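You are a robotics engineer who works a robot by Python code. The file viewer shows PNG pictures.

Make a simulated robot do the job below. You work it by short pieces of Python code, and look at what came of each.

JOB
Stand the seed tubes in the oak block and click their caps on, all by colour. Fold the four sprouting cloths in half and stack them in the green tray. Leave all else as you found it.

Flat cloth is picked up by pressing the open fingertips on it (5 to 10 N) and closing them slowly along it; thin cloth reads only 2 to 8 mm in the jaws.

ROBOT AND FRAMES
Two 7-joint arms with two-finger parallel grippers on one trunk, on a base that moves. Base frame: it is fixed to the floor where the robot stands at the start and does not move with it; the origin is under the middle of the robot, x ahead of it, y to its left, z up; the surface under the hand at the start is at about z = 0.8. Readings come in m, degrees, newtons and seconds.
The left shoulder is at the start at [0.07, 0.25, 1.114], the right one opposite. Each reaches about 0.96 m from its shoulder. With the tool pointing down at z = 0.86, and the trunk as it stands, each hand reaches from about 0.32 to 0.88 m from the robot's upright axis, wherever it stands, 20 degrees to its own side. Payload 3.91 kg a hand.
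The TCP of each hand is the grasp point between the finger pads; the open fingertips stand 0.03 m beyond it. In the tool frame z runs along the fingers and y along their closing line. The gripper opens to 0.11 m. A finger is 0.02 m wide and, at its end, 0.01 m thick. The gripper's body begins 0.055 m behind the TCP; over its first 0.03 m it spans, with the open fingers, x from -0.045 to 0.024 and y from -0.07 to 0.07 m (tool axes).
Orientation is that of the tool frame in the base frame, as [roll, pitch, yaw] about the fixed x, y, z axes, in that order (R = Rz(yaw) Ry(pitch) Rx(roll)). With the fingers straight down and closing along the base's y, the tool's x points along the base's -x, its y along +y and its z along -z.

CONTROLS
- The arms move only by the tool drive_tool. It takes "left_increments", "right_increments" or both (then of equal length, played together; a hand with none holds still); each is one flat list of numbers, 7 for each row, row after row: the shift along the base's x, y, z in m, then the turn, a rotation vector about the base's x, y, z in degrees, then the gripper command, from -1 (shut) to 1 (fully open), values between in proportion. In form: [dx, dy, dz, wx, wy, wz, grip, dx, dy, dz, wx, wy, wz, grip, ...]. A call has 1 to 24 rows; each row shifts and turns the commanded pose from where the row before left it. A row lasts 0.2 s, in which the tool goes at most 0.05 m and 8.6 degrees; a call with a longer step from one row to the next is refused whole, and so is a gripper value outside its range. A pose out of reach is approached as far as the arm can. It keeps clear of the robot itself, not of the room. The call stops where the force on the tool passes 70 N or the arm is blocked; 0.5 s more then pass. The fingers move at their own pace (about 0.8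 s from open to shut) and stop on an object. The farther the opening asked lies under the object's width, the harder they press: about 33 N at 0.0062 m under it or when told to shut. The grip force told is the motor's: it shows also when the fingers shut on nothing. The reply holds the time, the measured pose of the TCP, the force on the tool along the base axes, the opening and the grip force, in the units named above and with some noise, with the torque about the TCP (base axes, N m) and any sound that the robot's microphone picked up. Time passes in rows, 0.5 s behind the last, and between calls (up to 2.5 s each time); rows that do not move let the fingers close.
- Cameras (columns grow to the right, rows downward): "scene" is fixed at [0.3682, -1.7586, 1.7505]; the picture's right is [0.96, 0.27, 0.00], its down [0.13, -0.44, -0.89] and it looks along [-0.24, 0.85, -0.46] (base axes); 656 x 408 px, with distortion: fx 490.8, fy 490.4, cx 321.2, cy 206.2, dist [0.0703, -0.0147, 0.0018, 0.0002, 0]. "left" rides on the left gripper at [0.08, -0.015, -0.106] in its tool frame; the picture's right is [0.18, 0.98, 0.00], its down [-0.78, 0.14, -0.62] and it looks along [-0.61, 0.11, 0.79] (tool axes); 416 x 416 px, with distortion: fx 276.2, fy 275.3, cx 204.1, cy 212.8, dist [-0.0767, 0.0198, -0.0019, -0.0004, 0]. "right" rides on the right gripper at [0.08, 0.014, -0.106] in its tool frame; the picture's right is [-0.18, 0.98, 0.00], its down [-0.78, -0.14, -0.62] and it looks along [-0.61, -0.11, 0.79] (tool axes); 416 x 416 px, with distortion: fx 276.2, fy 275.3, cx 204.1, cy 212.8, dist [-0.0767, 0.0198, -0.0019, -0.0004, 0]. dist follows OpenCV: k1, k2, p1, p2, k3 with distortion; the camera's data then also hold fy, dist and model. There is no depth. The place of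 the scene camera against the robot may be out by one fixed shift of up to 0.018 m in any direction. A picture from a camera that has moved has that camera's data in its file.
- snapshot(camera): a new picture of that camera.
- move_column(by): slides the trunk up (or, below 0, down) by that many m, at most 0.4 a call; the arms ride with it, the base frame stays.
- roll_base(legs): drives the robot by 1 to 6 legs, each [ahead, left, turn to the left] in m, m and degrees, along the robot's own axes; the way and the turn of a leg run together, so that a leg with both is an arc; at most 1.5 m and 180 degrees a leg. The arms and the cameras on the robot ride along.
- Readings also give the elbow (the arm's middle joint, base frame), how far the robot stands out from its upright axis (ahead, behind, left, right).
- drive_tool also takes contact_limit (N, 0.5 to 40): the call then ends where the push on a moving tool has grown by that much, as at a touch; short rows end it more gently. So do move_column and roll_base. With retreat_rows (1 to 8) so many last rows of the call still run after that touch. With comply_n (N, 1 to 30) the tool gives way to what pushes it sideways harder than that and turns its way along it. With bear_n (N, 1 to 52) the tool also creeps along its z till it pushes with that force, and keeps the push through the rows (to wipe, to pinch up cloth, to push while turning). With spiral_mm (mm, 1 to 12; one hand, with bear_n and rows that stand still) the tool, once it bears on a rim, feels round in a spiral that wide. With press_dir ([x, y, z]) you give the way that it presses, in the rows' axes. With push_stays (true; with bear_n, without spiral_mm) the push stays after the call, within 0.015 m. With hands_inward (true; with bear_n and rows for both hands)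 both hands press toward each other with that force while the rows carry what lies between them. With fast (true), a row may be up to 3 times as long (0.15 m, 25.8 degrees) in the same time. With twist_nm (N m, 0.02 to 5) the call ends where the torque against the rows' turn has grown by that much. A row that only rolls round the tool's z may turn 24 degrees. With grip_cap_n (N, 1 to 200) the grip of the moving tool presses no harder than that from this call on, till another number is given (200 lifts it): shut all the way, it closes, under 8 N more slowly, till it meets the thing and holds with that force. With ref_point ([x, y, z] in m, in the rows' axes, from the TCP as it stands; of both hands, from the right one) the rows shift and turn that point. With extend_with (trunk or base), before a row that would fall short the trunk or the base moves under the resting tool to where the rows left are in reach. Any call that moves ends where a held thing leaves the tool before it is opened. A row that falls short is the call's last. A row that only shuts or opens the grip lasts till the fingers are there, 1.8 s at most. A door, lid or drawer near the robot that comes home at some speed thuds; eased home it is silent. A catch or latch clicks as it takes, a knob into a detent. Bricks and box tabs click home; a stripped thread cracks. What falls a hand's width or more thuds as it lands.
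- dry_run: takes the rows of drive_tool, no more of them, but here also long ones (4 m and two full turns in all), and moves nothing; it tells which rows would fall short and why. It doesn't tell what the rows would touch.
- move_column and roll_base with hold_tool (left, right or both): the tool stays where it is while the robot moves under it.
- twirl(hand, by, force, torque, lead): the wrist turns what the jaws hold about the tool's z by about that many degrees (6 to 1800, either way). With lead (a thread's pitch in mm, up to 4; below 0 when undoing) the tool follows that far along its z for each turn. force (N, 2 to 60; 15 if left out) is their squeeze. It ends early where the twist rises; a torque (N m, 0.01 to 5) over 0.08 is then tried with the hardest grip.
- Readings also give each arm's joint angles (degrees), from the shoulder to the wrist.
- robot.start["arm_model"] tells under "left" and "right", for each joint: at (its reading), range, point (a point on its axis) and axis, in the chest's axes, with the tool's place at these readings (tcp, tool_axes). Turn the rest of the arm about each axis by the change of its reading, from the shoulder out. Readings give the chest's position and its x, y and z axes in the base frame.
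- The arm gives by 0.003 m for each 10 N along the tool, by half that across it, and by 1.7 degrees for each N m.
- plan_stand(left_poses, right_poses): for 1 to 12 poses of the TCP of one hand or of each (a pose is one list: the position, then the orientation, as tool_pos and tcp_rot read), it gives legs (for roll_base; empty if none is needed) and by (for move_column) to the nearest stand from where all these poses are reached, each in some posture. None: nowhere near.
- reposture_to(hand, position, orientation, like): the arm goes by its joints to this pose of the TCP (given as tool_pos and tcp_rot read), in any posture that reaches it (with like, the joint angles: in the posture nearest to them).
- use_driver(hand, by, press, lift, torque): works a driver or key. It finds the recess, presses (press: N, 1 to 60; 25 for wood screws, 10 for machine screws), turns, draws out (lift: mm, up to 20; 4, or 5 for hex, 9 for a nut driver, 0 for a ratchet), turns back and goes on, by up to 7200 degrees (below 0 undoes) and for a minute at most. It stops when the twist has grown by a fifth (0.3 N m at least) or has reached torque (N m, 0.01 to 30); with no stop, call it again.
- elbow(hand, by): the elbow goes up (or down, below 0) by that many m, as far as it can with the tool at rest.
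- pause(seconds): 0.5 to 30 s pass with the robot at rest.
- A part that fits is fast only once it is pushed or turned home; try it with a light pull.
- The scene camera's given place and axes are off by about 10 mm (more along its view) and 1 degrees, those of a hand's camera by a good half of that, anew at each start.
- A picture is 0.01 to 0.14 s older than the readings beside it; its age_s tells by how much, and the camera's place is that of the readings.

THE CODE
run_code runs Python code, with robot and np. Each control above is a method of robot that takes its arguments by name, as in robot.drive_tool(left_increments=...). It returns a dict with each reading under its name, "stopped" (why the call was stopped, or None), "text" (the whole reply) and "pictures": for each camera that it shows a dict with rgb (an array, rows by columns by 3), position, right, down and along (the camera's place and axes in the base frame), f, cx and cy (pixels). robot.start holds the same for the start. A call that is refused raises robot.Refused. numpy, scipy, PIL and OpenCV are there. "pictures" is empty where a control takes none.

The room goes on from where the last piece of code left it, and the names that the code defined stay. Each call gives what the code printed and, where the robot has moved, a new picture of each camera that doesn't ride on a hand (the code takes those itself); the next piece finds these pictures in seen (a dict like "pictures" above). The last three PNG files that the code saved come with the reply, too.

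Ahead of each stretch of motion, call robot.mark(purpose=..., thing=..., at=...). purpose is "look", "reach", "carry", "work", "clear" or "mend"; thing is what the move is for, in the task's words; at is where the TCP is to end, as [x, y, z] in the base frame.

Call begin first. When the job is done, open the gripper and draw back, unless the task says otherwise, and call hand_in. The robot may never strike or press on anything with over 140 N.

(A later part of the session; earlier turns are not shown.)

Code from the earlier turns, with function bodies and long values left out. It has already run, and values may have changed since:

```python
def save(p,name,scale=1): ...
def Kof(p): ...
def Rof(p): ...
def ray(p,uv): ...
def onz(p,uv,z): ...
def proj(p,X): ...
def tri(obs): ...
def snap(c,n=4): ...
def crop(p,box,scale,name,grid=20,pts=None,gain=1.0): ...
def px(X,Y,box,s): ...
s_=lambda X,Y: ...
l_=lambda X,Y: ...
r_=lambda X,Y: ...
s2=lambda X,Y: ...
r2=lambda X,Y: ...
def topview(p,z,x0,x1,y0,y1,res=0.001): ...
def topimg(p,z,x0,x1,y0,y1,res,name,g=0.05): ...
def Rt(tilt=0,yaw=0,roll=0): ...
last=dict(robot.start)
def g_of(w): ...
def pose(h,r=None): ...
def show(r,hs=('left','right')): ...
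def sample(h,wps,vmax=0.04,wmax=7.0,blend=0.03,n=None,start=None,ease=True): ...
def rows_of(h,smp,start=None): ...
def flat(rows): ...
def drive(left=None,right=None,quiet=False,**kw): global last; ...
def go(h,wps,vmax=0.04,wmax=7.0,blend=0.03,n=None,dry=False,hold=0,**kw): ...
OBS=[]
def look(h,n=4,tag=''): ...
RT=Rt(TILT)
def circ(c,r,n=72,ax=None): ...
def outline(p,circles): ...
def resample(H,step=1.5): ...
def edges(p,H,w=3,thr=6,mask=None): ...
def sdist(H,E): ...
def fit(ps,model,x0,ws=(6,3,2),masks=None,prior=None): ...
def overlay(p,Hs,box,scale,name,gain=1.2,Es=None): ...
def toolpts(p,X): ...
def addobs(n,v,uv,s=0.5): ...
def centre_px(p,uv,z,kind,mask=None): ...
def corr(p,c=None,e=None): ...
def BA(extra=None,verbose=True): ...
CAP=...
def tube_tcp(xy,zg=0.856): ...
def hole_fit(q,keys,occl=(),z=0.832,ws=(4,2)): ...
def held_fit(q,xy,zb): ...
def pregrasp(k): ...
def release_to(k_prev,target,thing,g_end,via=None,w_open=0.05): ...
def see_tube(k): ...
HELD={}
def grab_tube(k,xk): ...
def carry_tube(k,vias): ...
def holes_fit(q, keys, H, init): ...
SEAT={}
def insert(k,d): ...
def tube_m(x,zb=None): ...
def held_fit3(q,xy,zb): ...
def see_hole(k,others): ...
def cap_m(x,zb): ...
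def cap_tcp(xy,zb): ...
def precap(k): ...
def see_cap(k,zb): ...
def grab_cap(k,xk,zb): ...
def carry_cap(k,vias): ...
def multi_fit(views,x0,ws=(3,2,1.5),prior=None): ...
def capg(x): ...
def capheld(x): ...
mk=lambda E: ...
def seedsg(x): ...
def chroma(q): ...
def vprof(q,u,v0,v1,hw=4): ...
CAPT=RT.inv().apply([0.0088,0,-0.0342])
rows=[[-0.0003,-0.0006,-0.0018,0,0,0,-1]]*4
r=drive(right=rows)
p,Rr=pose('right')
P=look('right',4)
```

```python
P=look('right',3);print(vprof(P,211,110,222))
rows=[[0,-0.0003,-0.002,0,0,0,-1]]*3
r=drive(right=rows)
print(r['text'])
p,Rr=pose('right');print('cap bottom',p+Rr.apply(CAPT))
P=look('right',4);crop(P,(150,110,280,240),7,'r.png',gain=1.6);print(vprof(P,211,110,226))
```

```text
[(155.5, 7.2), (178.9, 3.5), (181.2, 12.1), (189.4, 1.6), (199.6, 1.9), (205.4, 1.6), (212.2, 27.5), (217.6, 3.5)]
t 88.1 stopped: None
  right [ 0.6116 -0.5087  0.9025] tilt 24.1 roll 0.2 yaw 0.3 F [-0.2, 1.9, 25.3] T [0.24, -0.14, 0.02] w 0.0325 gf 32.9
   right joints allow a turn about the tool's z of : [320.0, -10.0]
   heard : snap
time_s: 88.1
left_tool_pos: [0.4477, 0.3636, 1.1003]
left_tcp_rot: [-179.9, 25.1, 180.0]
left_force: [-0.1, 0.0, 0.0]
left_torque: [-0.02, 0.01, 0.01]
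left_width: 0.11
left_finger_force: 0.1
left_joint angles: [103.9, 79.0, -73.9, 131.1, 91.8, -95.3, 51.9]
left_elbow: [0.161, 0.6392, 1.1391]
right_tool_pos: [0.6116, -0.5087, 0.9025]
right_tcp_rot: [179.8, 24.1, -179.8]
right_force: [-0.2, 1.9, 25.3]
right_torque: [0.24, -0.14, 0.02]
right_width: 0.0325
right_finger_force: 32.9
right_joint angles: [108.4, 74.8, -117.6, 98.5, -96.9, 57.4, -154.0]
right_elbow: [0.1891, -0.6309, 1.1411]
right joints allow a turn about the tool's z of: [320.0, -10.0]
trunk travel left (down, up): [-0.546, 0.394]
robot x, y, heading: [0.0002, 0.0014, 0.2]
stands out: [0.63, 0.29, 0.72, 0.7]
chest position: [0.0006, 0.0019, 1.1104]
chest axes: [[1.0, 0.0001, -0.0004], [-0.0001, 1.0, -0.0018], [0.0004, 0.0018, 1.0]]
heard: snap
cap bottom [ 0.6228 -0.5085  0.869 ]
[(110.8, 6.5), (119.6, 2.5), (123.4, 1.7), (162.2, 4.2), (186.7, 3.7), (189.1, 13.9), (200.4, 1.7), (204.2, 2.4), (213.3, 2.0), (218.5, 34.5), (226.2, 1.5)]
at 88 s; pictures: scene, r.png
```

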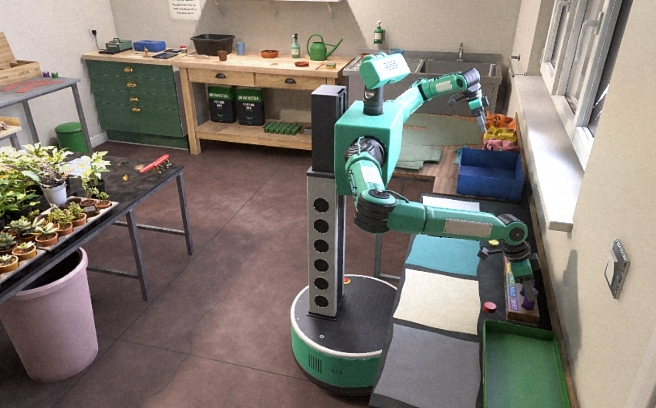

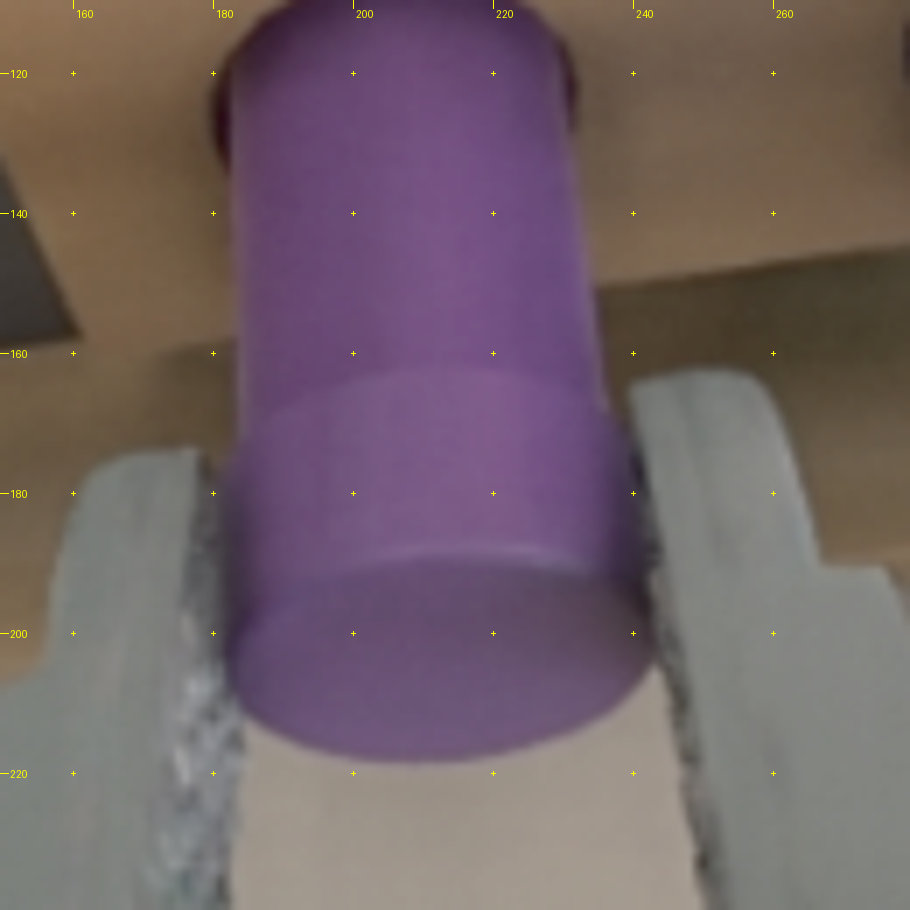

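```python
robot.mark(purpose='work',thing='purple cap',at=[0.6112,-0.5087,0.909])
rows=[[0,0.0011,0.0047,0,0,0,-1]]*3+[[0,0,0.003,0,0,0,-1]]*2
r=drive(right=rows)
P=look('right',4);crop(P,(150,90,280,230),7,'r.png',gain=1.6);print(vprof(P,211,90,226))
```

```text
t 89.3 stopped: None
  right [ 0.6109 -0.5087  0.9083] tilt 23.0 roll -0.2 yaw 0.1 F [0.2, -0.3, 0.7] T [0.05, 0.07, 0.01] w 0.0325 gf 32.7
   right joints allow a turn about the tool's z of : [320.0, -10.0]
[(96.5, 4.6), (101.4, 25.5), (106.8, 5.6), (120.7, 1.6), (158.6, 1.6), (162.2, 6.4), (186.5, 3.1), (189.0, 15.3), (200.3, 1.9), (203.3, 2.1), (212.3, 1.6), (218.5, 36.1), (225.7, 2.0)]
at 89 s; pictures: scene, r.png
```

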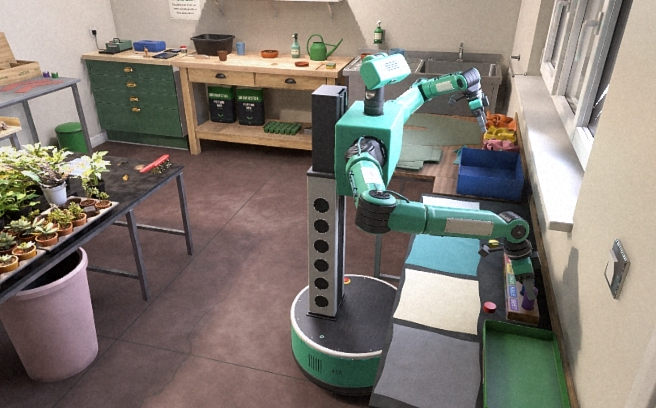

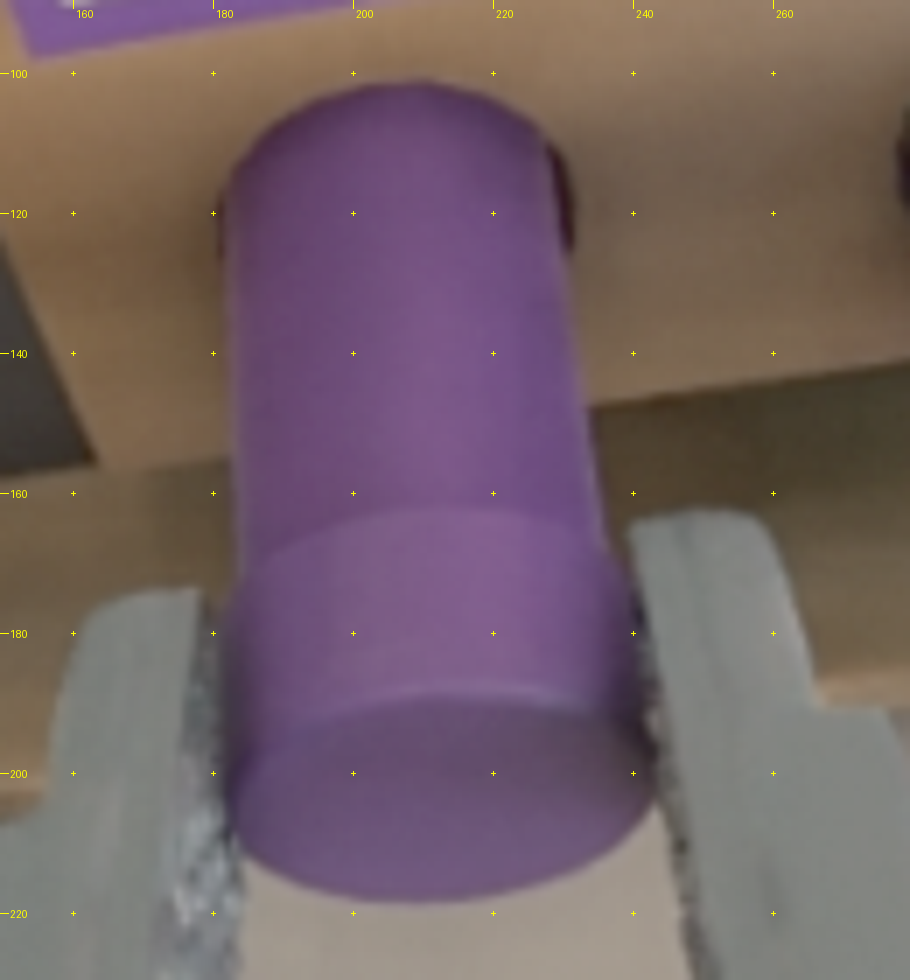

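```python
def cap_m(x,zb): return [((x[0],x[1],zb+0.0152),0.0166),((x[0],x[1],zb),0.0166)]
def setdown_and_go(k_prev,dz,target,thing,via,g_end=None):
    p,Rr=pose('right')
    robot.mark(purpose='clear',thing=k_prev+' cap',at=list(p+[-0.02,0,0.04]))
    drive(right=[[0,0,-dz/2,0,0,0,-1]]*2+[[0]*6+[-1],[0]*6+[g_of(0.046)]],quiet=True)
    p,Rr=pose('right');print('released at',p,last['right_force'],last['right_width'])
    robot.mark(purpose='reach',thing=thing,at=list(target))
    wps=[(p+[-0.018,0,0.04],RT,g_of(0.046))]+[(v,RT,g_of(0.055)) for v in via]+[(target,RT,g_of(0.065) if g_end is None else g_end)]
    return go('right',wps,blend=0.025)
r=setdown_and_go('purple',0.0058,precap('red'),'red cap',[(0.53,-0.508,0.935)])
xk=see_cap('red',0.7984)
```

```text
released at [ 0.6112 -0.5082  0.9025] [0.3, -0.1, 1.1] 0.0455
t 92.0 stopped: None
  right [ 0.4946 -0.5068  0.875 ] tilt 20.4 roll -0.1 yaw 0.3 F [0.5, -0.2, 0.9] T [0.03, 0.1, 0.0] w 0.065 gf 0.0
   right joints allow a turn about the tool's z of : [320.0, -20.0]
red cap [ 0.5217 -0.5057] shift [0.0021 0.0015] err 0.22530387895442572 108 free z [ 0.5209 -0.5057  0.7992] 0.037438894731548156
at 92 s; pictures: scene, r.png
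```

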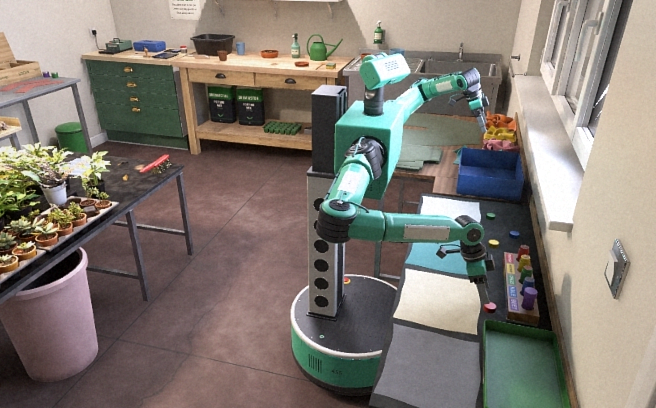

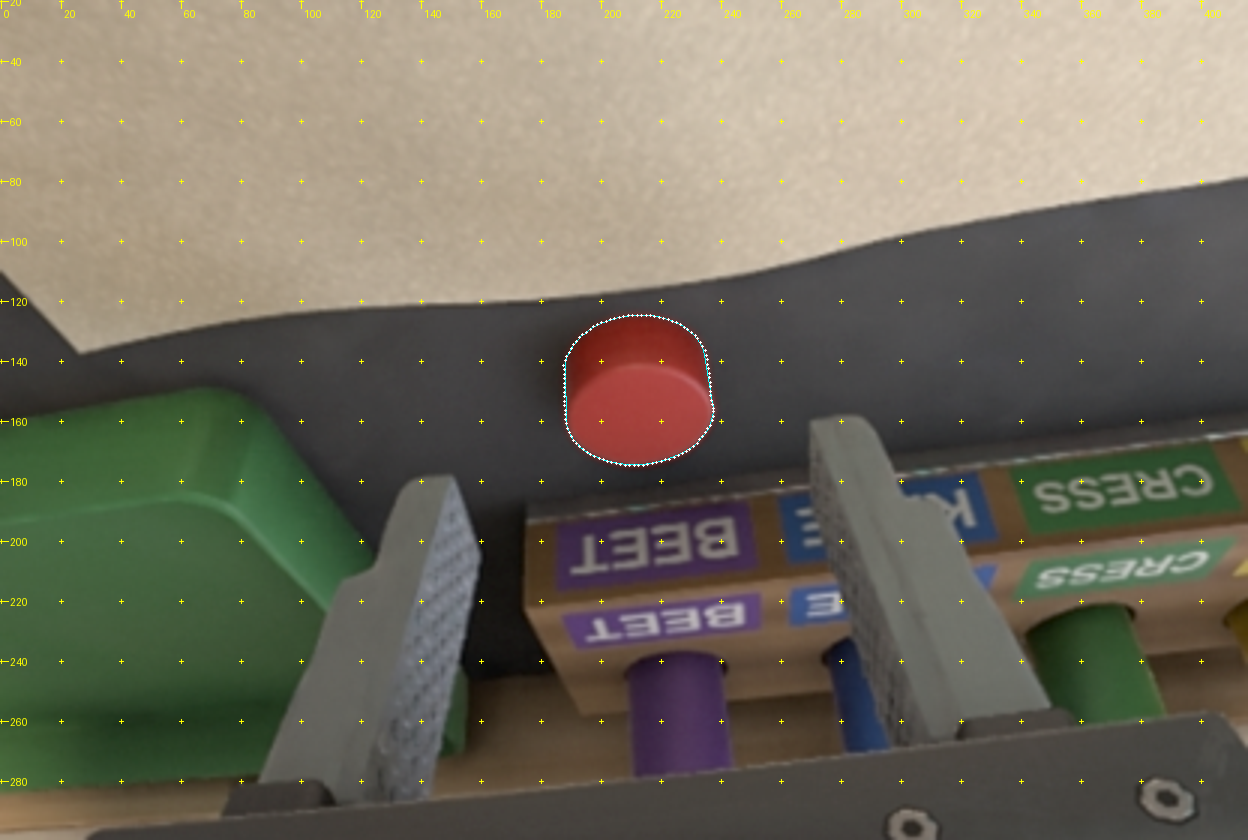

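```python
def cap_tcp(xy,zb): return np.array([xy[0]-0.0068,xy[1],zb+0.0327])
def capg(x): return [[((x[0],x[1],x[2]+0.0152),0.0166),((x[0],x[1],x[2]),0.0166)]]
def grab_cap2(k,xk,zb):
    Ppre=OBS[-1]
    if not grab_cap(k,xk,zb): return False
    Pg=look('right',4)
    x,e,Es=multi_fit([(corr(Ppre),capg,[None]),(corr(Pg),capg,[lambda E:abs(E[:,0]-210)<26])],[xk[0],xk[1],zb],ws=(4,2,1.5))
    HELD['rel']=x-Pg['tcp'];HELD['Pg']=Pg
    print('cap two-view',x,e,'rel',HELD['rel'],'(purple: .0068 .0004 -.0327)');print(vprof(Pg,211,145,220))
    return True
def carry_cap(k,vias):
    t=np.array([SEAT[k]['xy'][0]+0.0016-0.0088,SEAT[k]['xy'][1],0.9386])
    robot.mark(purpose='carry',thing=k+' cap',at=list(t-[0,0,0.029]))
    return go('right',[(v,RT) for v in vias]+[(t,RT)],vmax=0.04,blend=0.04)
def see_mouth(k,P=None):
    P=P or look('right',6);q=corr(P);p=P['tcp'];zt=SEAT[k]['zb']+0.0795
    x0=SEAT[k]['xy']+[0.0016,0]
    sd=lambda x:[[((x[0],x[1],zt),0.0112)]]
    xs,e,Es=multi_fit([(chroma(q),sd,[lambda E:E[:,1]<150])],x0,ws=(4,2,1.5))
    bd=lambda x:[[((x[0],x[1],zt-0.012),0.0149),((x[0],x[1],0.81),0.0149)],[((x[0],x[1],zt-0.012),0.0149)]]
    xb,e2,Eb=multi_fit([(q,bd,[lambda E:(E[:,1]>105)&(E[:,1]<135),lambda E:(E[:,1]<128)&(abs(E[:,0]-207)<15)])],x0,ws=(3,2,1.5))
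    ch=lambda x:capg([x[0],x[1],p[2]+HELD['rel'][2]])
    xc,e3,Ec=multi_fit([(q,ch,[lambda E:abs(E[:,0]-210)<28])],p[:2]+HELD['rel'][:2],ws=(3,2))
    print('mouth seeds',xs,round(e,2),'shoulder',xb,round(e2,2),'prior',x0,'\ncap',xc,round(e3,2),'rel',xc-p[:2]);print(vprof(P,211,145,220))
    overlay(q,[outline(q,sd(xs)[0]),outline(q,bd(xb)[1]),outline(q,ch(xc)[0])],(160,90,260,220),8,'r.png',Es=Es[0]+Eb[0]+Ec[0],gain=1.6)
    d=xb-xc-[0.002,0];print('corr by shoulder',d,'by seeds',xs-xc-[0.002,0]);return d
HELD['rel']=np.array([0.0068,0.0004,-0.0327]);print('purple check (what worked: x +0.0012..0.0014, y -0.0002)');see_mouth('purple',OBS[22])
if grab_cap2('red',[0.5212,-0.5057],0.799):
    pg=HELD['pg']
    r=carry_cap('red',[pg+[-0.003,0.005,0.05],(0.55,-0.30,0.942)])
    d=see_mouth('red')
```

```text
purple check (what worked: x +0.0012..0.0014, y -0.0002)
mouth seeds [ 0.6223 -0.5084] 0.28 shoulder [ 0.6218 -0.5078] 0.27 prior [ 0.6218 -0.5083] 
cap [ 0.6184 -0.5084] 0.24 rel [0.0068 0.0003]
[(145.7, 8.2), (147.9, 2.2), (152.5, 34.8), (177.0, 14.2), (195.7, 2.5), (200.2, 1.6), (211.4, 44.7)]
corr by shoulder [0.0013 0.0006] by seeds [0.0018 0.    ]
t 94.1 stopped: None
  right [ 0.5152 -0.5064  0.8323] tilt 19.7 roll 0.0 yaw -0.1 F [0.4, -0.3, 0.8] T [0.03, 0.08, 0.0] w 0.033 gf 33.1
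   left_mean force : [-0.03, -0.07, 0.19]
   right_mean force : [0.43, -0.16, 0.82]
   right joints allow a turn about the tool's z of : [320.0, -20.0]
cap two-view [ 0.521  -0.5058  0.799 ] 0.2537379856136085 rel [ 0.0058  0.0006 -0.0333] (purple: .0068 .0004 -.0327)
[(145.7, 2.2), (150.6, 19.5), (155.5, 4.4), (157.6, 3.9), (161.7, 2.2), (167.6, 4.0), (173.0, 29.0), (175.0, 32.3), (193.3, 2.4), (196.5, 1.8), (200.0, 1.7), (210.3, 39.9), (214.0, 22.4)]
t 96.6 stopped: None
  right [ 0.6088 -0.2615  0.9384] tilt 20.1 roll 0.0 yaw 0.2 F [0.7, -0.1, 1.0] T [0.03, 0.11, 0.01] w 0.033 gf 33.4
   right joints allow a turn about the tool's z of : [290.0, -50.0]
mouth seeds [ 0.6191 -0.2632] 0.27 shoulder [ 0.618  -0.2627] 0.44 prior [ 0.6184 -0.2625] 
cap [ 0.6149 -0.2613] 0.23 rel [0.0061 0.0002]
[(144.4, 3.7), (147.3, 12.5), (150.7, 21.6), (167.6, 2.1), (173.0, 11.7), (174.9, 15.5), (197.2, 1.6), (209.8, 38.9), (215.1, 11.2), (219.1, 5.7)]
corr by shoulder [ 0.0011 -0.0014] by seeds [ 0.0022 -0.0019]
at 97 s; pictures: scene, r.png
```

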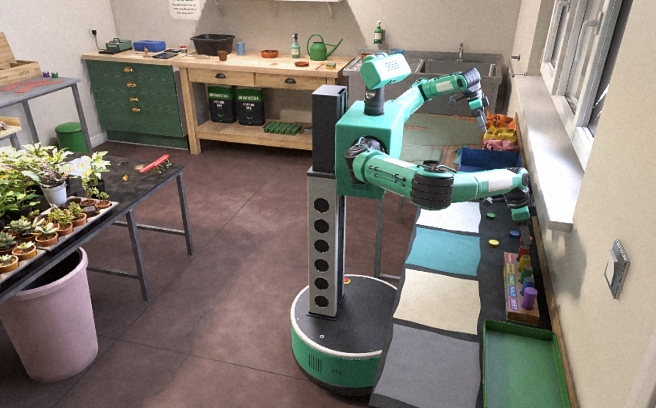

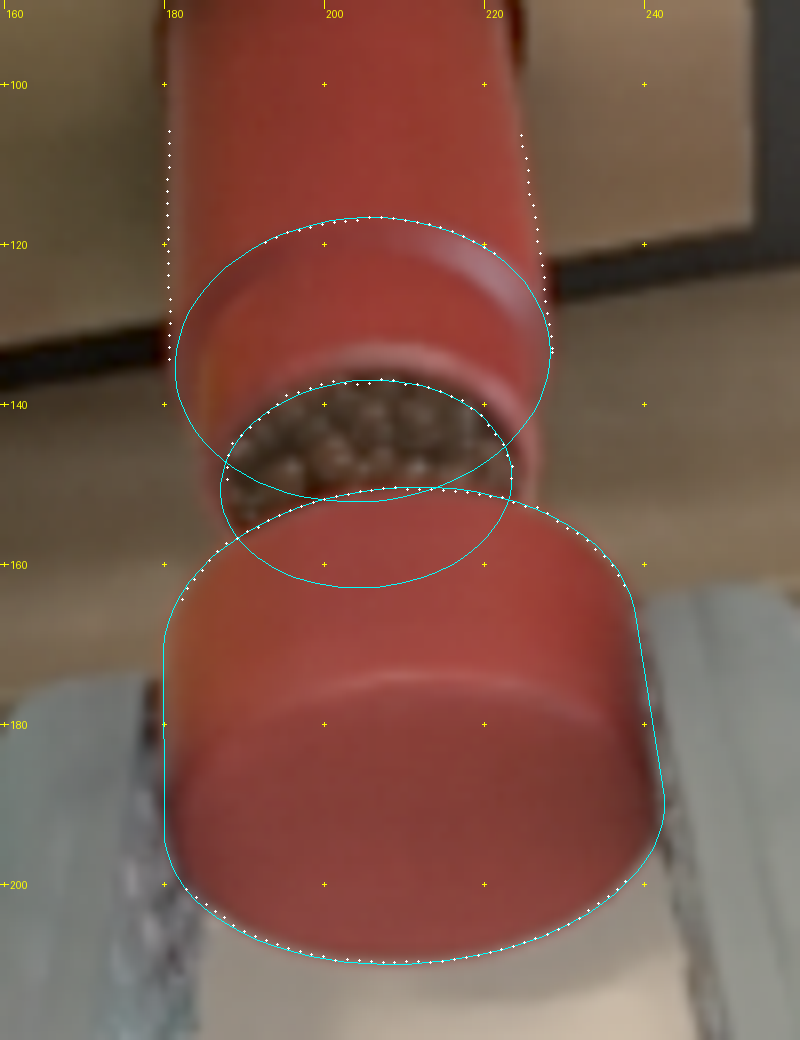

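```python
def set_cap(k,d):
    p0,_=pose('right')
    robot.mark(purpose='carry',thing=k+' cap',at=list(p0+[d[0],d[1],-0.03]))
    rows=[[d[0],d[1],-0.005,0,0,0,-1]]+[[0,0,-0.005,0,0,0,-1]]*2+[[0,0,-0.002,0,0,0,-1]]*11
    r=drive(right=rows,contact_limit=4)
    p,_=pose('right');depth=SEAT[k]['zb']+0.0795-(p[2]+HELD['rel'][2]-0.0012);print('cap is over the neck by',depth)
    return depth
dep=set_cap('red',[0.0011,-0.0017])
P=look('right',4);crop(P,(150,100,280,230),7,'r.png',gain=1.6);print(vprof(P,211,110,226))
```

```text
t 98.7 stopped: stopped in row 8 (right hand): the force on the tool changed by as much as was asked; the commanded pose now lies on the row's line, as far along as the tool got
  right [ 0.6103 -0.2629  0.9194] tilt 20.1 roll 0.0 yaw 0.2 F [0.3, -0.6, 0.5] T [0.08, 0.05, 0.03] w 0.033 gf 33.0
   right joints allow a turn about the tool's z of : [290.0, -50.0]
   stopped in row 8 (right hand) : the force on the tool changed by as much as was asked; the commanded pose now lies on the row's line, as far along as the tool got
cap is over the neck by -0.00032484344380645513
[(137.5, 5.6), (141.4, 2.5), (150.6, 5.9), (172.9, 8.1), (175.0, 12.8), (196.6, 1.6), (209.7, 35.4), (215.2, 4.8), (218.7, 3.8), (224.3, 2.4)]
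at 99 s; pictures: scene, r.png
```

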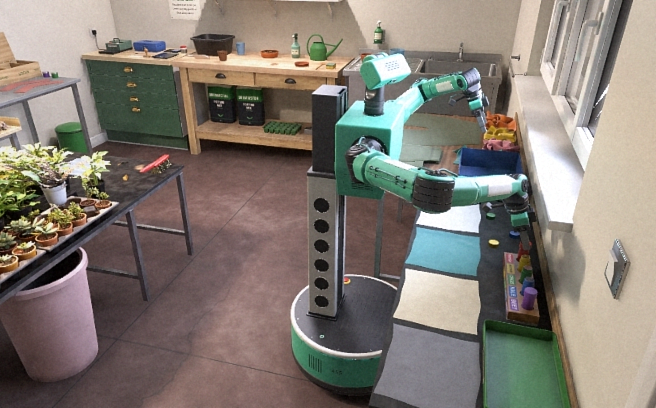

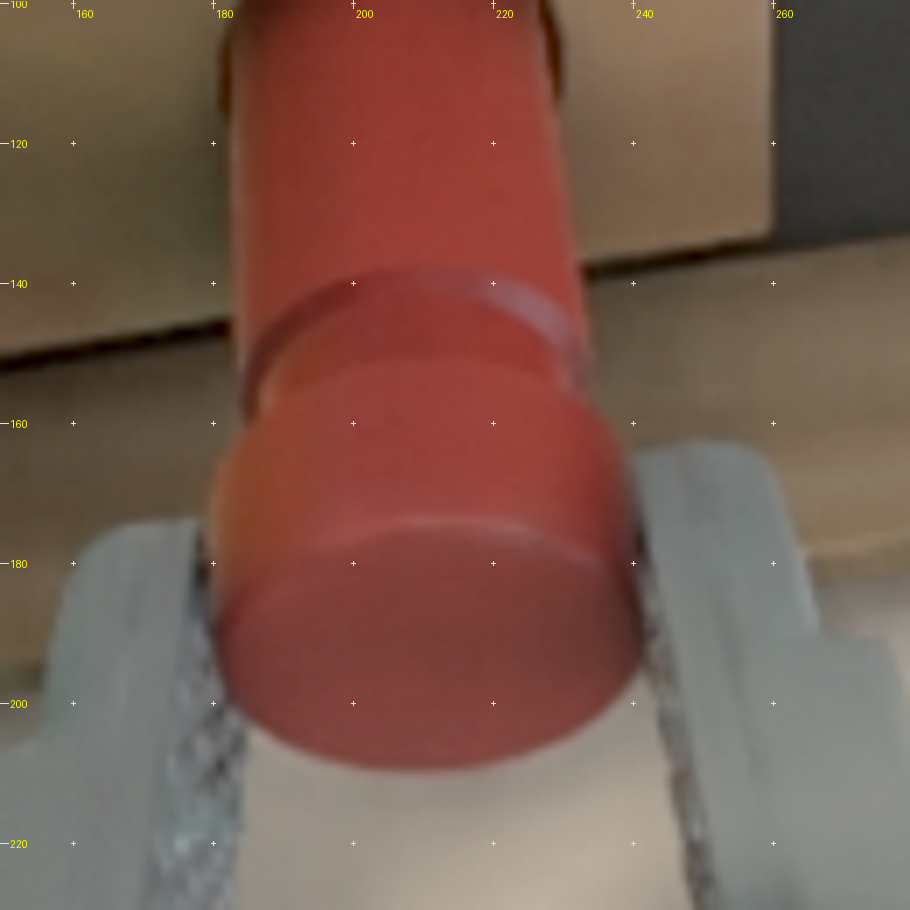

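```python
def hprof(q,v,u0,u1,hw=1):
    r=dict(q);r['rgb']=q['rgb'].transpose(1,0,2);return [a for a in vprof(r,v,u0,u1,hw) if a[1]>5]
def rim_offset(P,k,relz):
    q=corr(P);p=P['tcp'];zt=SEAT[k]['zb']+0.0795;x0=SEAT[k]['xy']+[0.0016,0]
    bd=lambda x:[[((x[0],x[1],zt-0.012),x[2]),((x[0],x[1],0.81),x[2])],[((x[0],x[1],zt-0.012),x[2])]]
    xb,e2,Eb=multi_fit([(q,bd,[lambda E:(E[:,1]>125)&(E[:,1]<148),lambda E:(E[:,1]<148)&(abs(E[:,0]-208)<20)])],np.r_[x0,0.0149],ws=(3,2,1.5))
    ch=lambda x:capg([x[0],x[1],p[2]+relz])
    xc,e3,Ec=multi_fit([(q,ch,[lambda E:abs(E[:,0]-210)<28])],p[:2]+[0.0065,0],ws=(3,2))
    print(k,'tube',xb,round(e2,2),'cap',xc,round(e3,2),'cap-tube',xc-xb[:2],'cap z - top',p[2]+relz-zt)
    overlay(q,[outline(q,bd(xb)[1]),outline(q,ch(xc)[0])],(170,120,250,220),10,'r.png',Es=Eb[0]+Ec[0],gain=1.6)
for i in range(23,len(OBS)): print(i,OBS[i]['tcp'],OBS[i]['w'])
rim_offset(OBS[24],'purple',-0.0327)
P=look('right',12);rim_offset(P,'red',-0.0333)
s1=snap('scene',12);s1['hand']='scene';crop(s1,(510,228,540,266),24,'s.png',10,gain=1.6)
```

```text
23 [ 0.6146 -0.5081  0.9196] 0.0325
24 [ 0.6146 -0.5081  0.9196] 0.0325
25 [ 0.6112 -0.5089  0.9097] 0.0325
26 [ 0.6127 -0.5075  0.9093] 0.0328
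27 [ 0.6122 -0.5082  0.9077] 0.0328
28 [ 0.6122 -0.5082  0.9077] 0.0328
29 [ 0.6116 -0.5087  0.9025] 0.0325
30 [ 0.6109 -0.5087  0.9083] 0.0325
31 [ 0.4946 -0.5068  0.875 ] 0.065
32 [ 0.5152 -0.5064  0.8323] 0.033
33 [ 0.6088 -0.2615  0.9384] 0.033
34 [ 0.6103 -0.2629  0.9194] 0.033
purple tube [ 0.6225 -0.5082  0.0153] 0.13 cap [ 0.6214 -0.5078] 0.65 cap-tube [-0.001   0.0004] cap z - top 0.0010999999999999899
red tube [ 0.6189 -0.2626  0.0154] 0.08 cap [ 0.6163 -0.2627] 0.27 cap-tube [-0.0026 -0.    ] cap z - top 0.0014999999999999458
at 99 s; pictures: r.png, s.png
```

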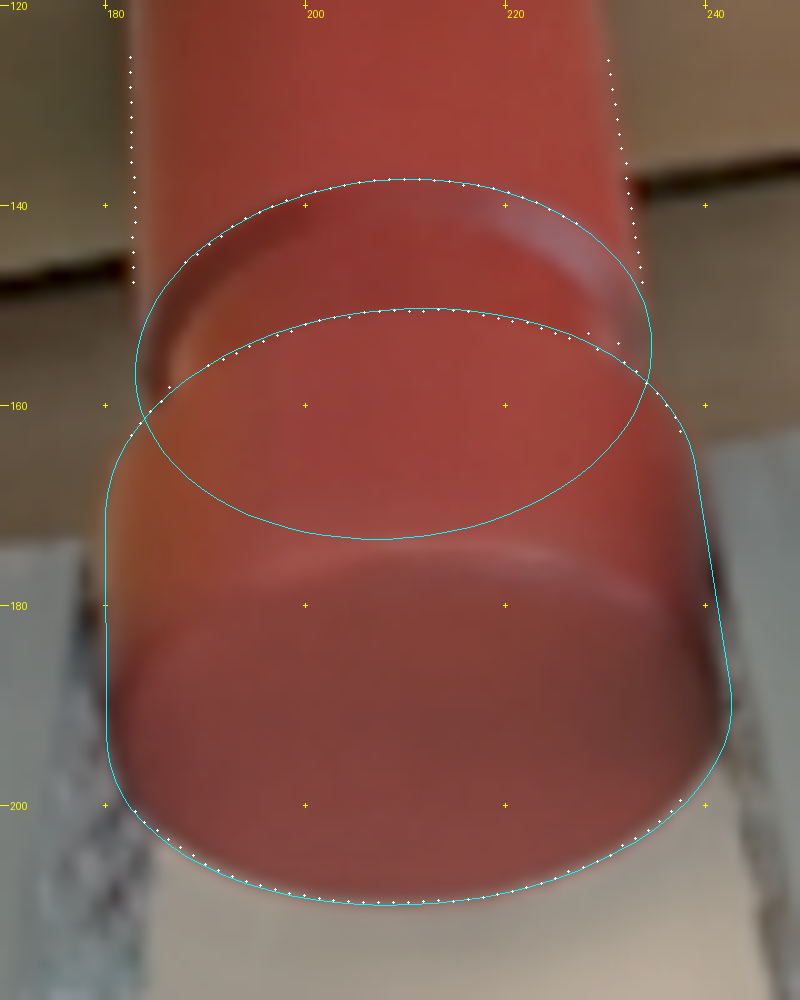

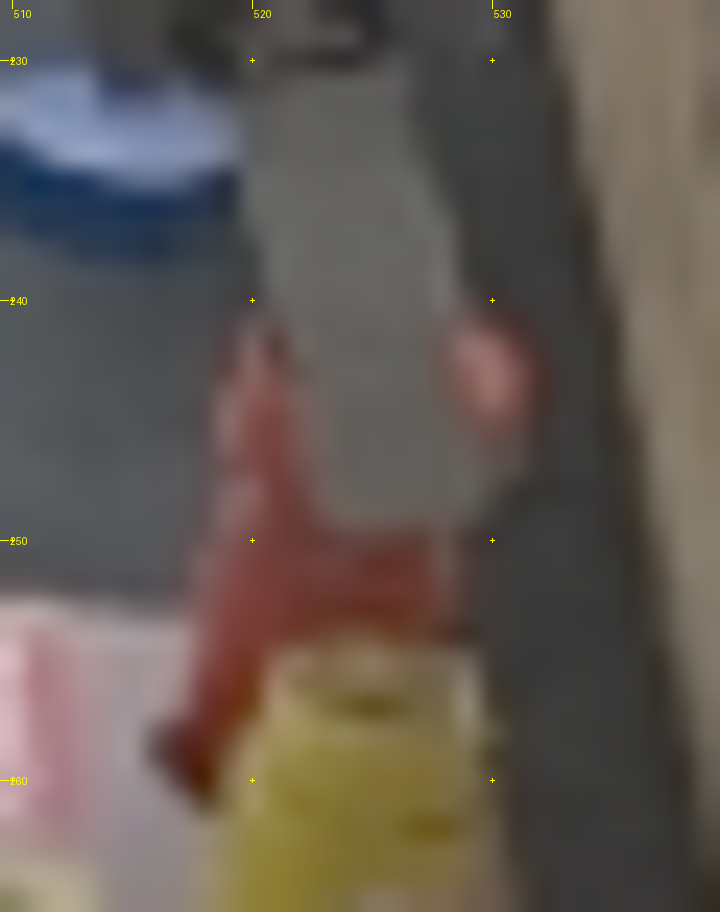

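```python
robot.mark(purpose='work',thing='red cap',at=[0.6103,-0.2629,0.909])
F0=np.array([0.4,-0.3,0.8]);T0=np.array([0.05,0.07,0.015])
r=drive(right=[[0,-0.0002,-0.002,0,0,0,-1]]*2+[[0]*6+[-1]]*2)
def contact_pt(r,relz=-0.0345):
    F=np.array(r.get('right_mean force',r['right_force']))-F0;T=np.array(r['right_torque'])-T0
    x=(relz*F[0]-T[1])/F[2];y=(T[0]+relz*F[1])/F[2];return F,T,x,y
print(contact_pt(r))
P=look('right',4);print(vprof(P,211,110,226))
```

```text
t 99.7 stopped: None
  right [ 0.6103 -0.2636  0.9156] tilt 20.1 roll 0.0 yaw 0.2 F [0.2, -0.2, 0.7] T [0.03, 0.05, 0.01] w 0.033 gf 33.0
   left_mean force : [-0.06, -0.08, 0.04]
   right_mean force : [0.29, -0.13, 0.81]
   right joints allow a turn about the tool's z of : [290.0, -50.0]
(array([-0.11,  0.17,  0.01]), array([-0.02 , -0.02 , -0.005]), np.float64(2.3794999999999984), np.float64(-2.586499999999998))
[(143.1, 12.6), (147.2, 6.3), (150.7, 7.4), (172.9, 7.0), (175.1, 13.2), (196.2, 1.9), (209.7, 36.6), (215.3, 4.8), (219.5, 2.8), (223.4, 2.3)]
at 100 s; pictures: scene
```

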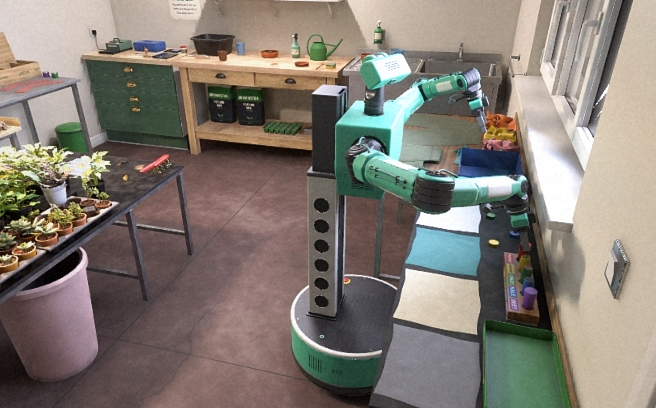

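```python
CMD={}
def press(k,free,n,cy=-0.1,first=True):
    p0,_=pose('right')
    if first: CMD['p0']=p0.copy();CMD['d']=np.zeros(3);robot.mark(purpose='work',thing=k+' cap',at=list(p0-[0,0,free+0.002]))
    rows=[]
    if free>0.0005:
        m=int(np.ceil(free/0.003));rows+=[[0,0,-free/m,0,0,0,-1]]*m
    rows+=[[0,0.002*cy,-0.002,0,0,0,-1]]*n
    r=drive(right=rows);CMD['d']+=np.array(rows)[:,:3].sum(0)
    P=look('right',3);print(vprof(P,211,130,230));crop(P,(150,100,280,230),6,'r.png',gain=1.6)
    return r
r=press('red',0.006,8)
```

```text
t 101.9 stopped: None
  right [ 0.6107 -0.2639  0.9036] tilt 20.9 roll 0.2 yaw 0.4 F [-0.2, 0.3, 21.3] T [0.1, -0.1, 0.06] w 0.0333 gf 33.0
   right joints allow a turn about the tool's z of : [290.0, -50.0]
   heard : snap
[(157.7, 4.0), (177.5, 1.6), (181.2, 4.8), (183.8, 11.2), (200.0, 1.6), (216.3, 34.0), (222.2, 3.3), (226.4, 2.6), (230.1, 3.0)]
at 102 s; pictures: scene, r.png
```

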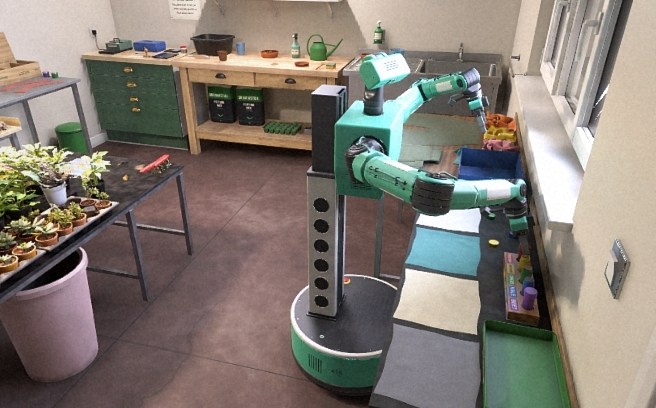

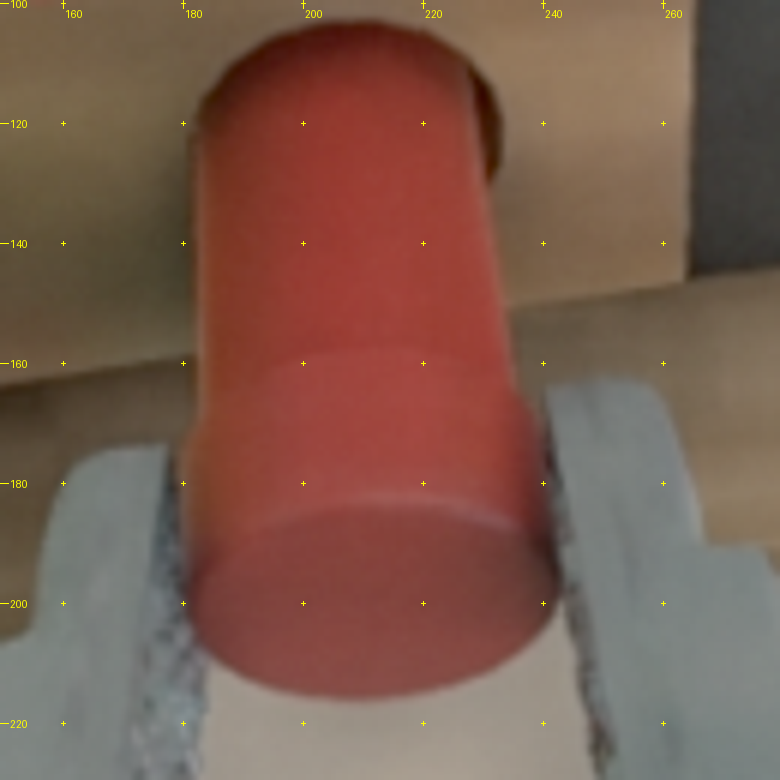

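```python
def pull(k):
    p,_=pose('right');cz=CMD['p0'][2]+CMD['d'][2];up=p[2]-cz;dy=-CMD['d'][1]
    robot.mark(purpose='work',thing=k+' cap',at=list(p+[0,0,0.006]))
    r=drive(right=[[0,dy/3,up/3,0,0,0,-1]]*3+[[0,0,0.003,0,0,0,-1]]*2)
    P=look('right',4);pr=vprof(P,211,125,230);print(pr);crop(P,(150,90,280,230),6,'r2.png',gain=1.6)
    dz=pose('right')[0][2]-p[2];print('lifted',dz)
    ok=not any(a<154 and b>3.5 for a,b in pr)
    return ok,dz
ok,dz=pull('red')
CAP['yellow'][:2]+=[-0.002,-0.002]
if ok:
    r=setdown_and_go('red',dz,precap('yellow'),'yellow cap',[(0.55,-0.20,0.935)])
    xk=see_cap('yellow',0.798)
```

```text
t 103.1 stopped: None
  right [ 0.6108 -0.2636  0.9091] tilt 20.0 roll 0.0 yaw 0.1 F [0.4, -0.2, 0.4] T [0.06, 0.07, 0.0] w 0.0328 gf 32.8
   right joints allow a turn about the tool's z of : [290.0, -50.0]
[(157.6, 2.8), (181.1, 3.5), (183.6, 10.4), (189.0, 1.9), (201.2, 1.6), (216.3, 33.3), (222.3, 3.6), (225.5, 2.5)]
lifted 0.00550000000000006
released at [ 0.6111 -0.2637  0.9036] [0.3, -0.3, 0.8] 0.0458
t 106.9 stopped: None
  right [ 0.5117 -0.1385  0.8752] tilt 20.3 roll 0.0 yaw -0.4 F [0.3, -0.4, 0.9] T [0.06, 0.07, 0.02] w 0.066 gf 0.0
   right joints allow a turn about the tool's z of : [290.0, -90.0]
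yellow cap [ 0.5324 -0.1374] shift [-0.0025  0.0007] err 0.039571722917404295 111 free z [ 0.5319 -0.1373  0.7986] 0.009002248911694672
at 107 s; pictures: scene, r2.png, r.png
```

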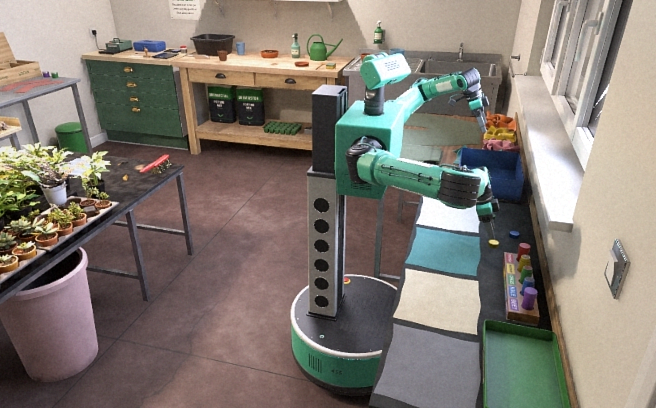

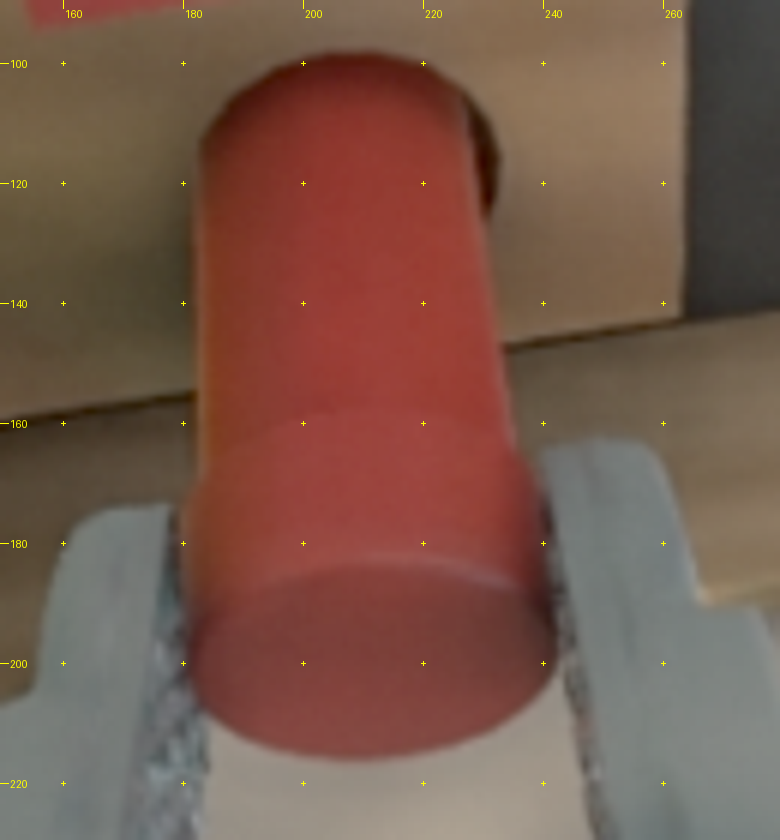

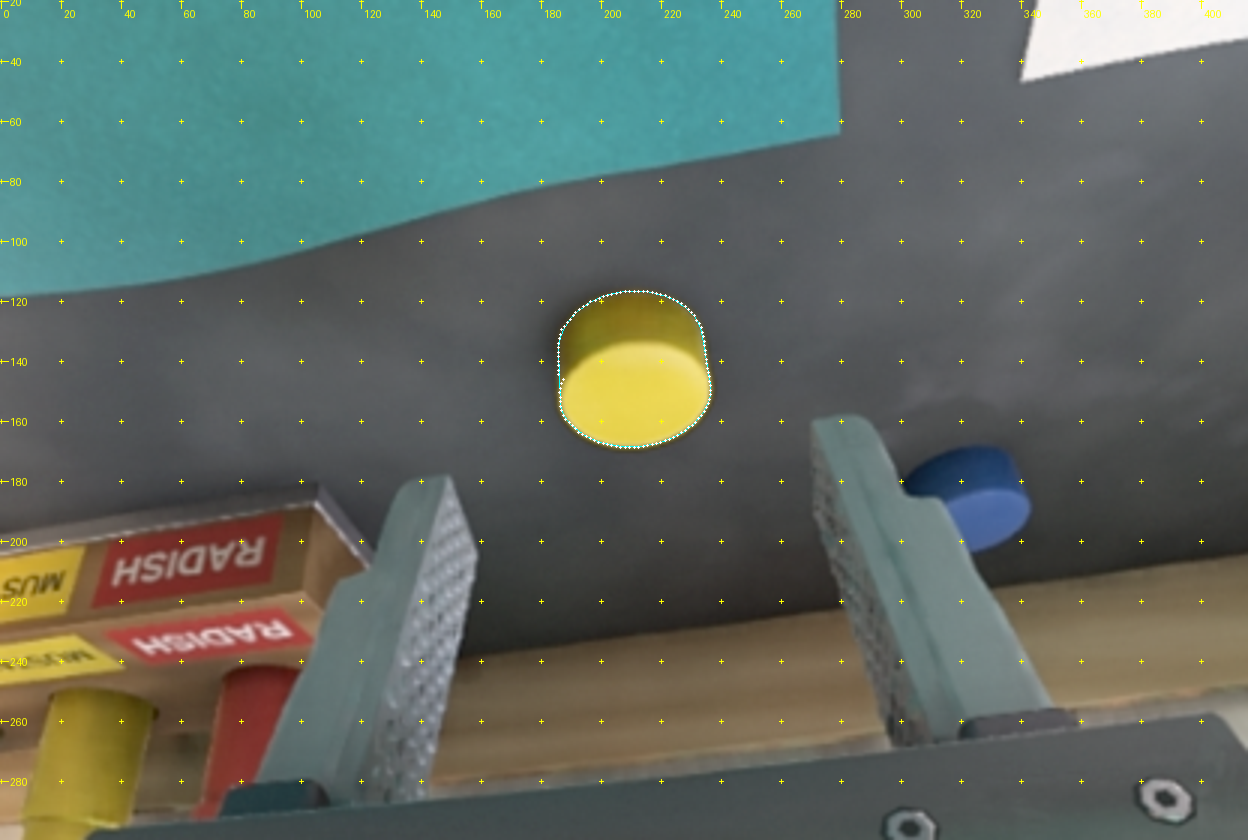

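```python
def setdown_and_go(k_prev,dz,target,thing,via,g_end=None):
    p,Rr=pose('right')
    robot.mark(purpose='clear',thing=k_prev+' cap',at=list(p+[-0.02,0,0.04]))
    drive(right=[[0,0,-dz/2,0,0,0,-1]]*2+[[0]*6+[-1],[0]*6+[g_of(0.043)]],quiet=True)
    p,Rr=pose('right');print('released at',p,last['right_force'],last['right_width'])
    robot.mark(purpose='reach',thing=thing,at=list(target))
    wps=[(p+[-0.018,0,0.04],RT,g_of(0.043))]+[(v,RT,g_of(0.05)) for v in via]+[(target,RT,g_of(0.065) if g_end is None else g_end)]
    return go('right',wps,blend=0.02)
if grab_cap2('yellow',[0.5321,-0.1374],0.7984):
    pg=HELD['pg']
    r=carry_cap('yellow',[pg+[-0.003,-0.005,0.05],(0.55,-0.28,0.942)])
    d=see_mouth('yellow')
```

```text
t 109.0 stopped: None
  right [ 0.5258 -0.1371  0.8312] tilt 19.6 roll -0.3 yaw 0.1 F [0.4, 0.0, 0.9] T [0.01, 0.07, 0.0] w 0.033 gf 32.6
   left_mean force : [-0.15, -0.06, 0.05]
   right_mean force : [0.35, -0.09, 0.81]
   right joints allow a turn about the tool's z of : [300.0, -90.0]
cap two-view [ 0.5317 -0.1373  0.7991] 0.30545132583794166 rel [ 0.0059 -0.0002 -0.0321] (purple: .0068 .0004 -.0327)
[(147.7, 3.2), (152.4, 33.1), (157.9, 4.1), (163.6, 2.3), (168.7, 2.0), (170.9, 2.3), (175.8, 19.2), (181.1, 3.3), (184.3, 2.3), (187.5, 2.8), (189.9, 1.8), (192.1, 2.0), (196.5, 4.8), (200.3, 4.6), (204.8, 4.3), (211.7, 98.1)]
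t 111.8 stopped: None
  right [ 0.6084 -0.324   0.938 ] tilt 20.1 roll 0.4 yaw 0.2 F [-0.1, -0.3, 0.7] T [0.05, 0.02, 0.01] w 0.033 gf 32.6
   right joints allow a turn about the tool's z of : [300.0, -40.0]
mouth seeds [ 0.619  -0.3235] 0.44 shoulder [ 0.6174 -0.3237] 0.32 prior [ 0.6174 -0.3237] 
cap [ 0.6144 -0.3237] 0.34 rel [0.006  0.0003]
[(145.1, 8.5), (147.3, 10.8), (149.7, 7.1), (152.4, 52.9), (176.9, 14.9), (184.9, 1.8), (197.2, 1.9), (200.4, 2.5), (205.5, 2.6), (211.3, 19.1), (216.9, 4.3)]
corr by shoulder [0.001 0.   ] by seeds [0.0026 0.0003]
at 112 s; pictures: scene, r.png
```

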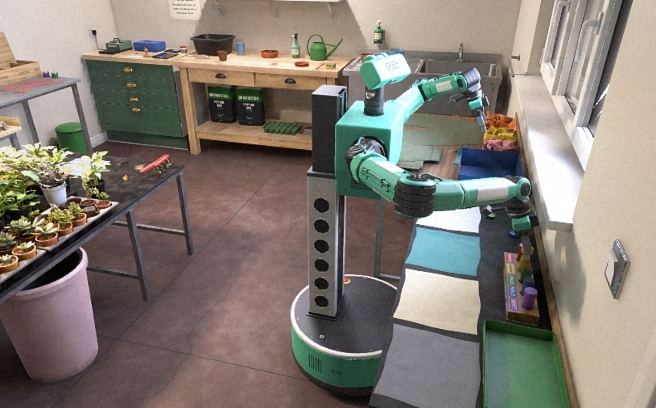

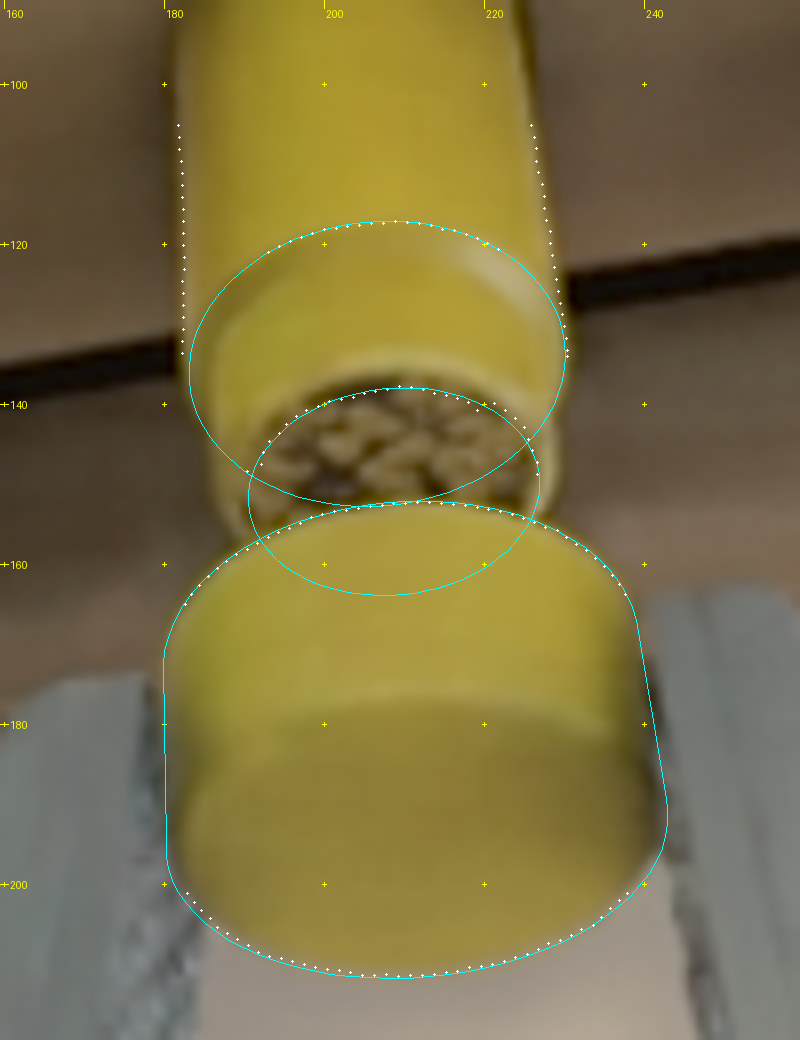

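```python
dep=set_cap('yellow',[0.0005,-0.0003])
if dep>0.007:
    r=press('yellow',0,8,cy=-0.08)
else:
    P=look('right',8);rim_offset(P,'yellow',HELD['rel'][2]);print(vprof(P,211,130,230))
```

```text
t 114.8 stopped: stopped in row 12 (right hand): the force on the tool changed by as much as was asked; the commanded pose now lies on the row's line, as far along as the tool got
  right [ 0.6083 -0.3242  0.9099] tilt 20.1 roll 0.4 yaw 0.2 F [0.2, -0.2, 1.1] T [0.03, 0.08, 0.01] w 0.033 gf 33.1
   right joints allow a turn about the tool's z of : [300.0, -40.0]
   stopped in row 12 (right hand) : the force on the tool changed by as much as was asked; the commanded pose now lies on the row's line, as far along as the tool got
cap is over the neck by 0.0084420485012211
t 116.6 stopped: None
  right [ 0.6087 -0.3242  0.9056] tilt 21.1 roll 0.5 yaw 0.2 F [-0.2, -0.6, 23.2] T [0.08, -0.09, -0.01] w 0.033 gf 33.4
   right joints allow a turn about the tool's z of : [300.0, -40.0]
   heard : snap
[(140.8, 1.6), (152.5, 1.7), (154.3, 1.6), (156.7, 8.9), (180.1, 5.5), (182.8, 14.3), (187.4, 3.3), (189.5, 3.8), (198.6, 2.8), (205.3, 2.9), (214.7, 15.4), (221.9, 1.8)]
at 117 s; pictures: scene, r.png
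```

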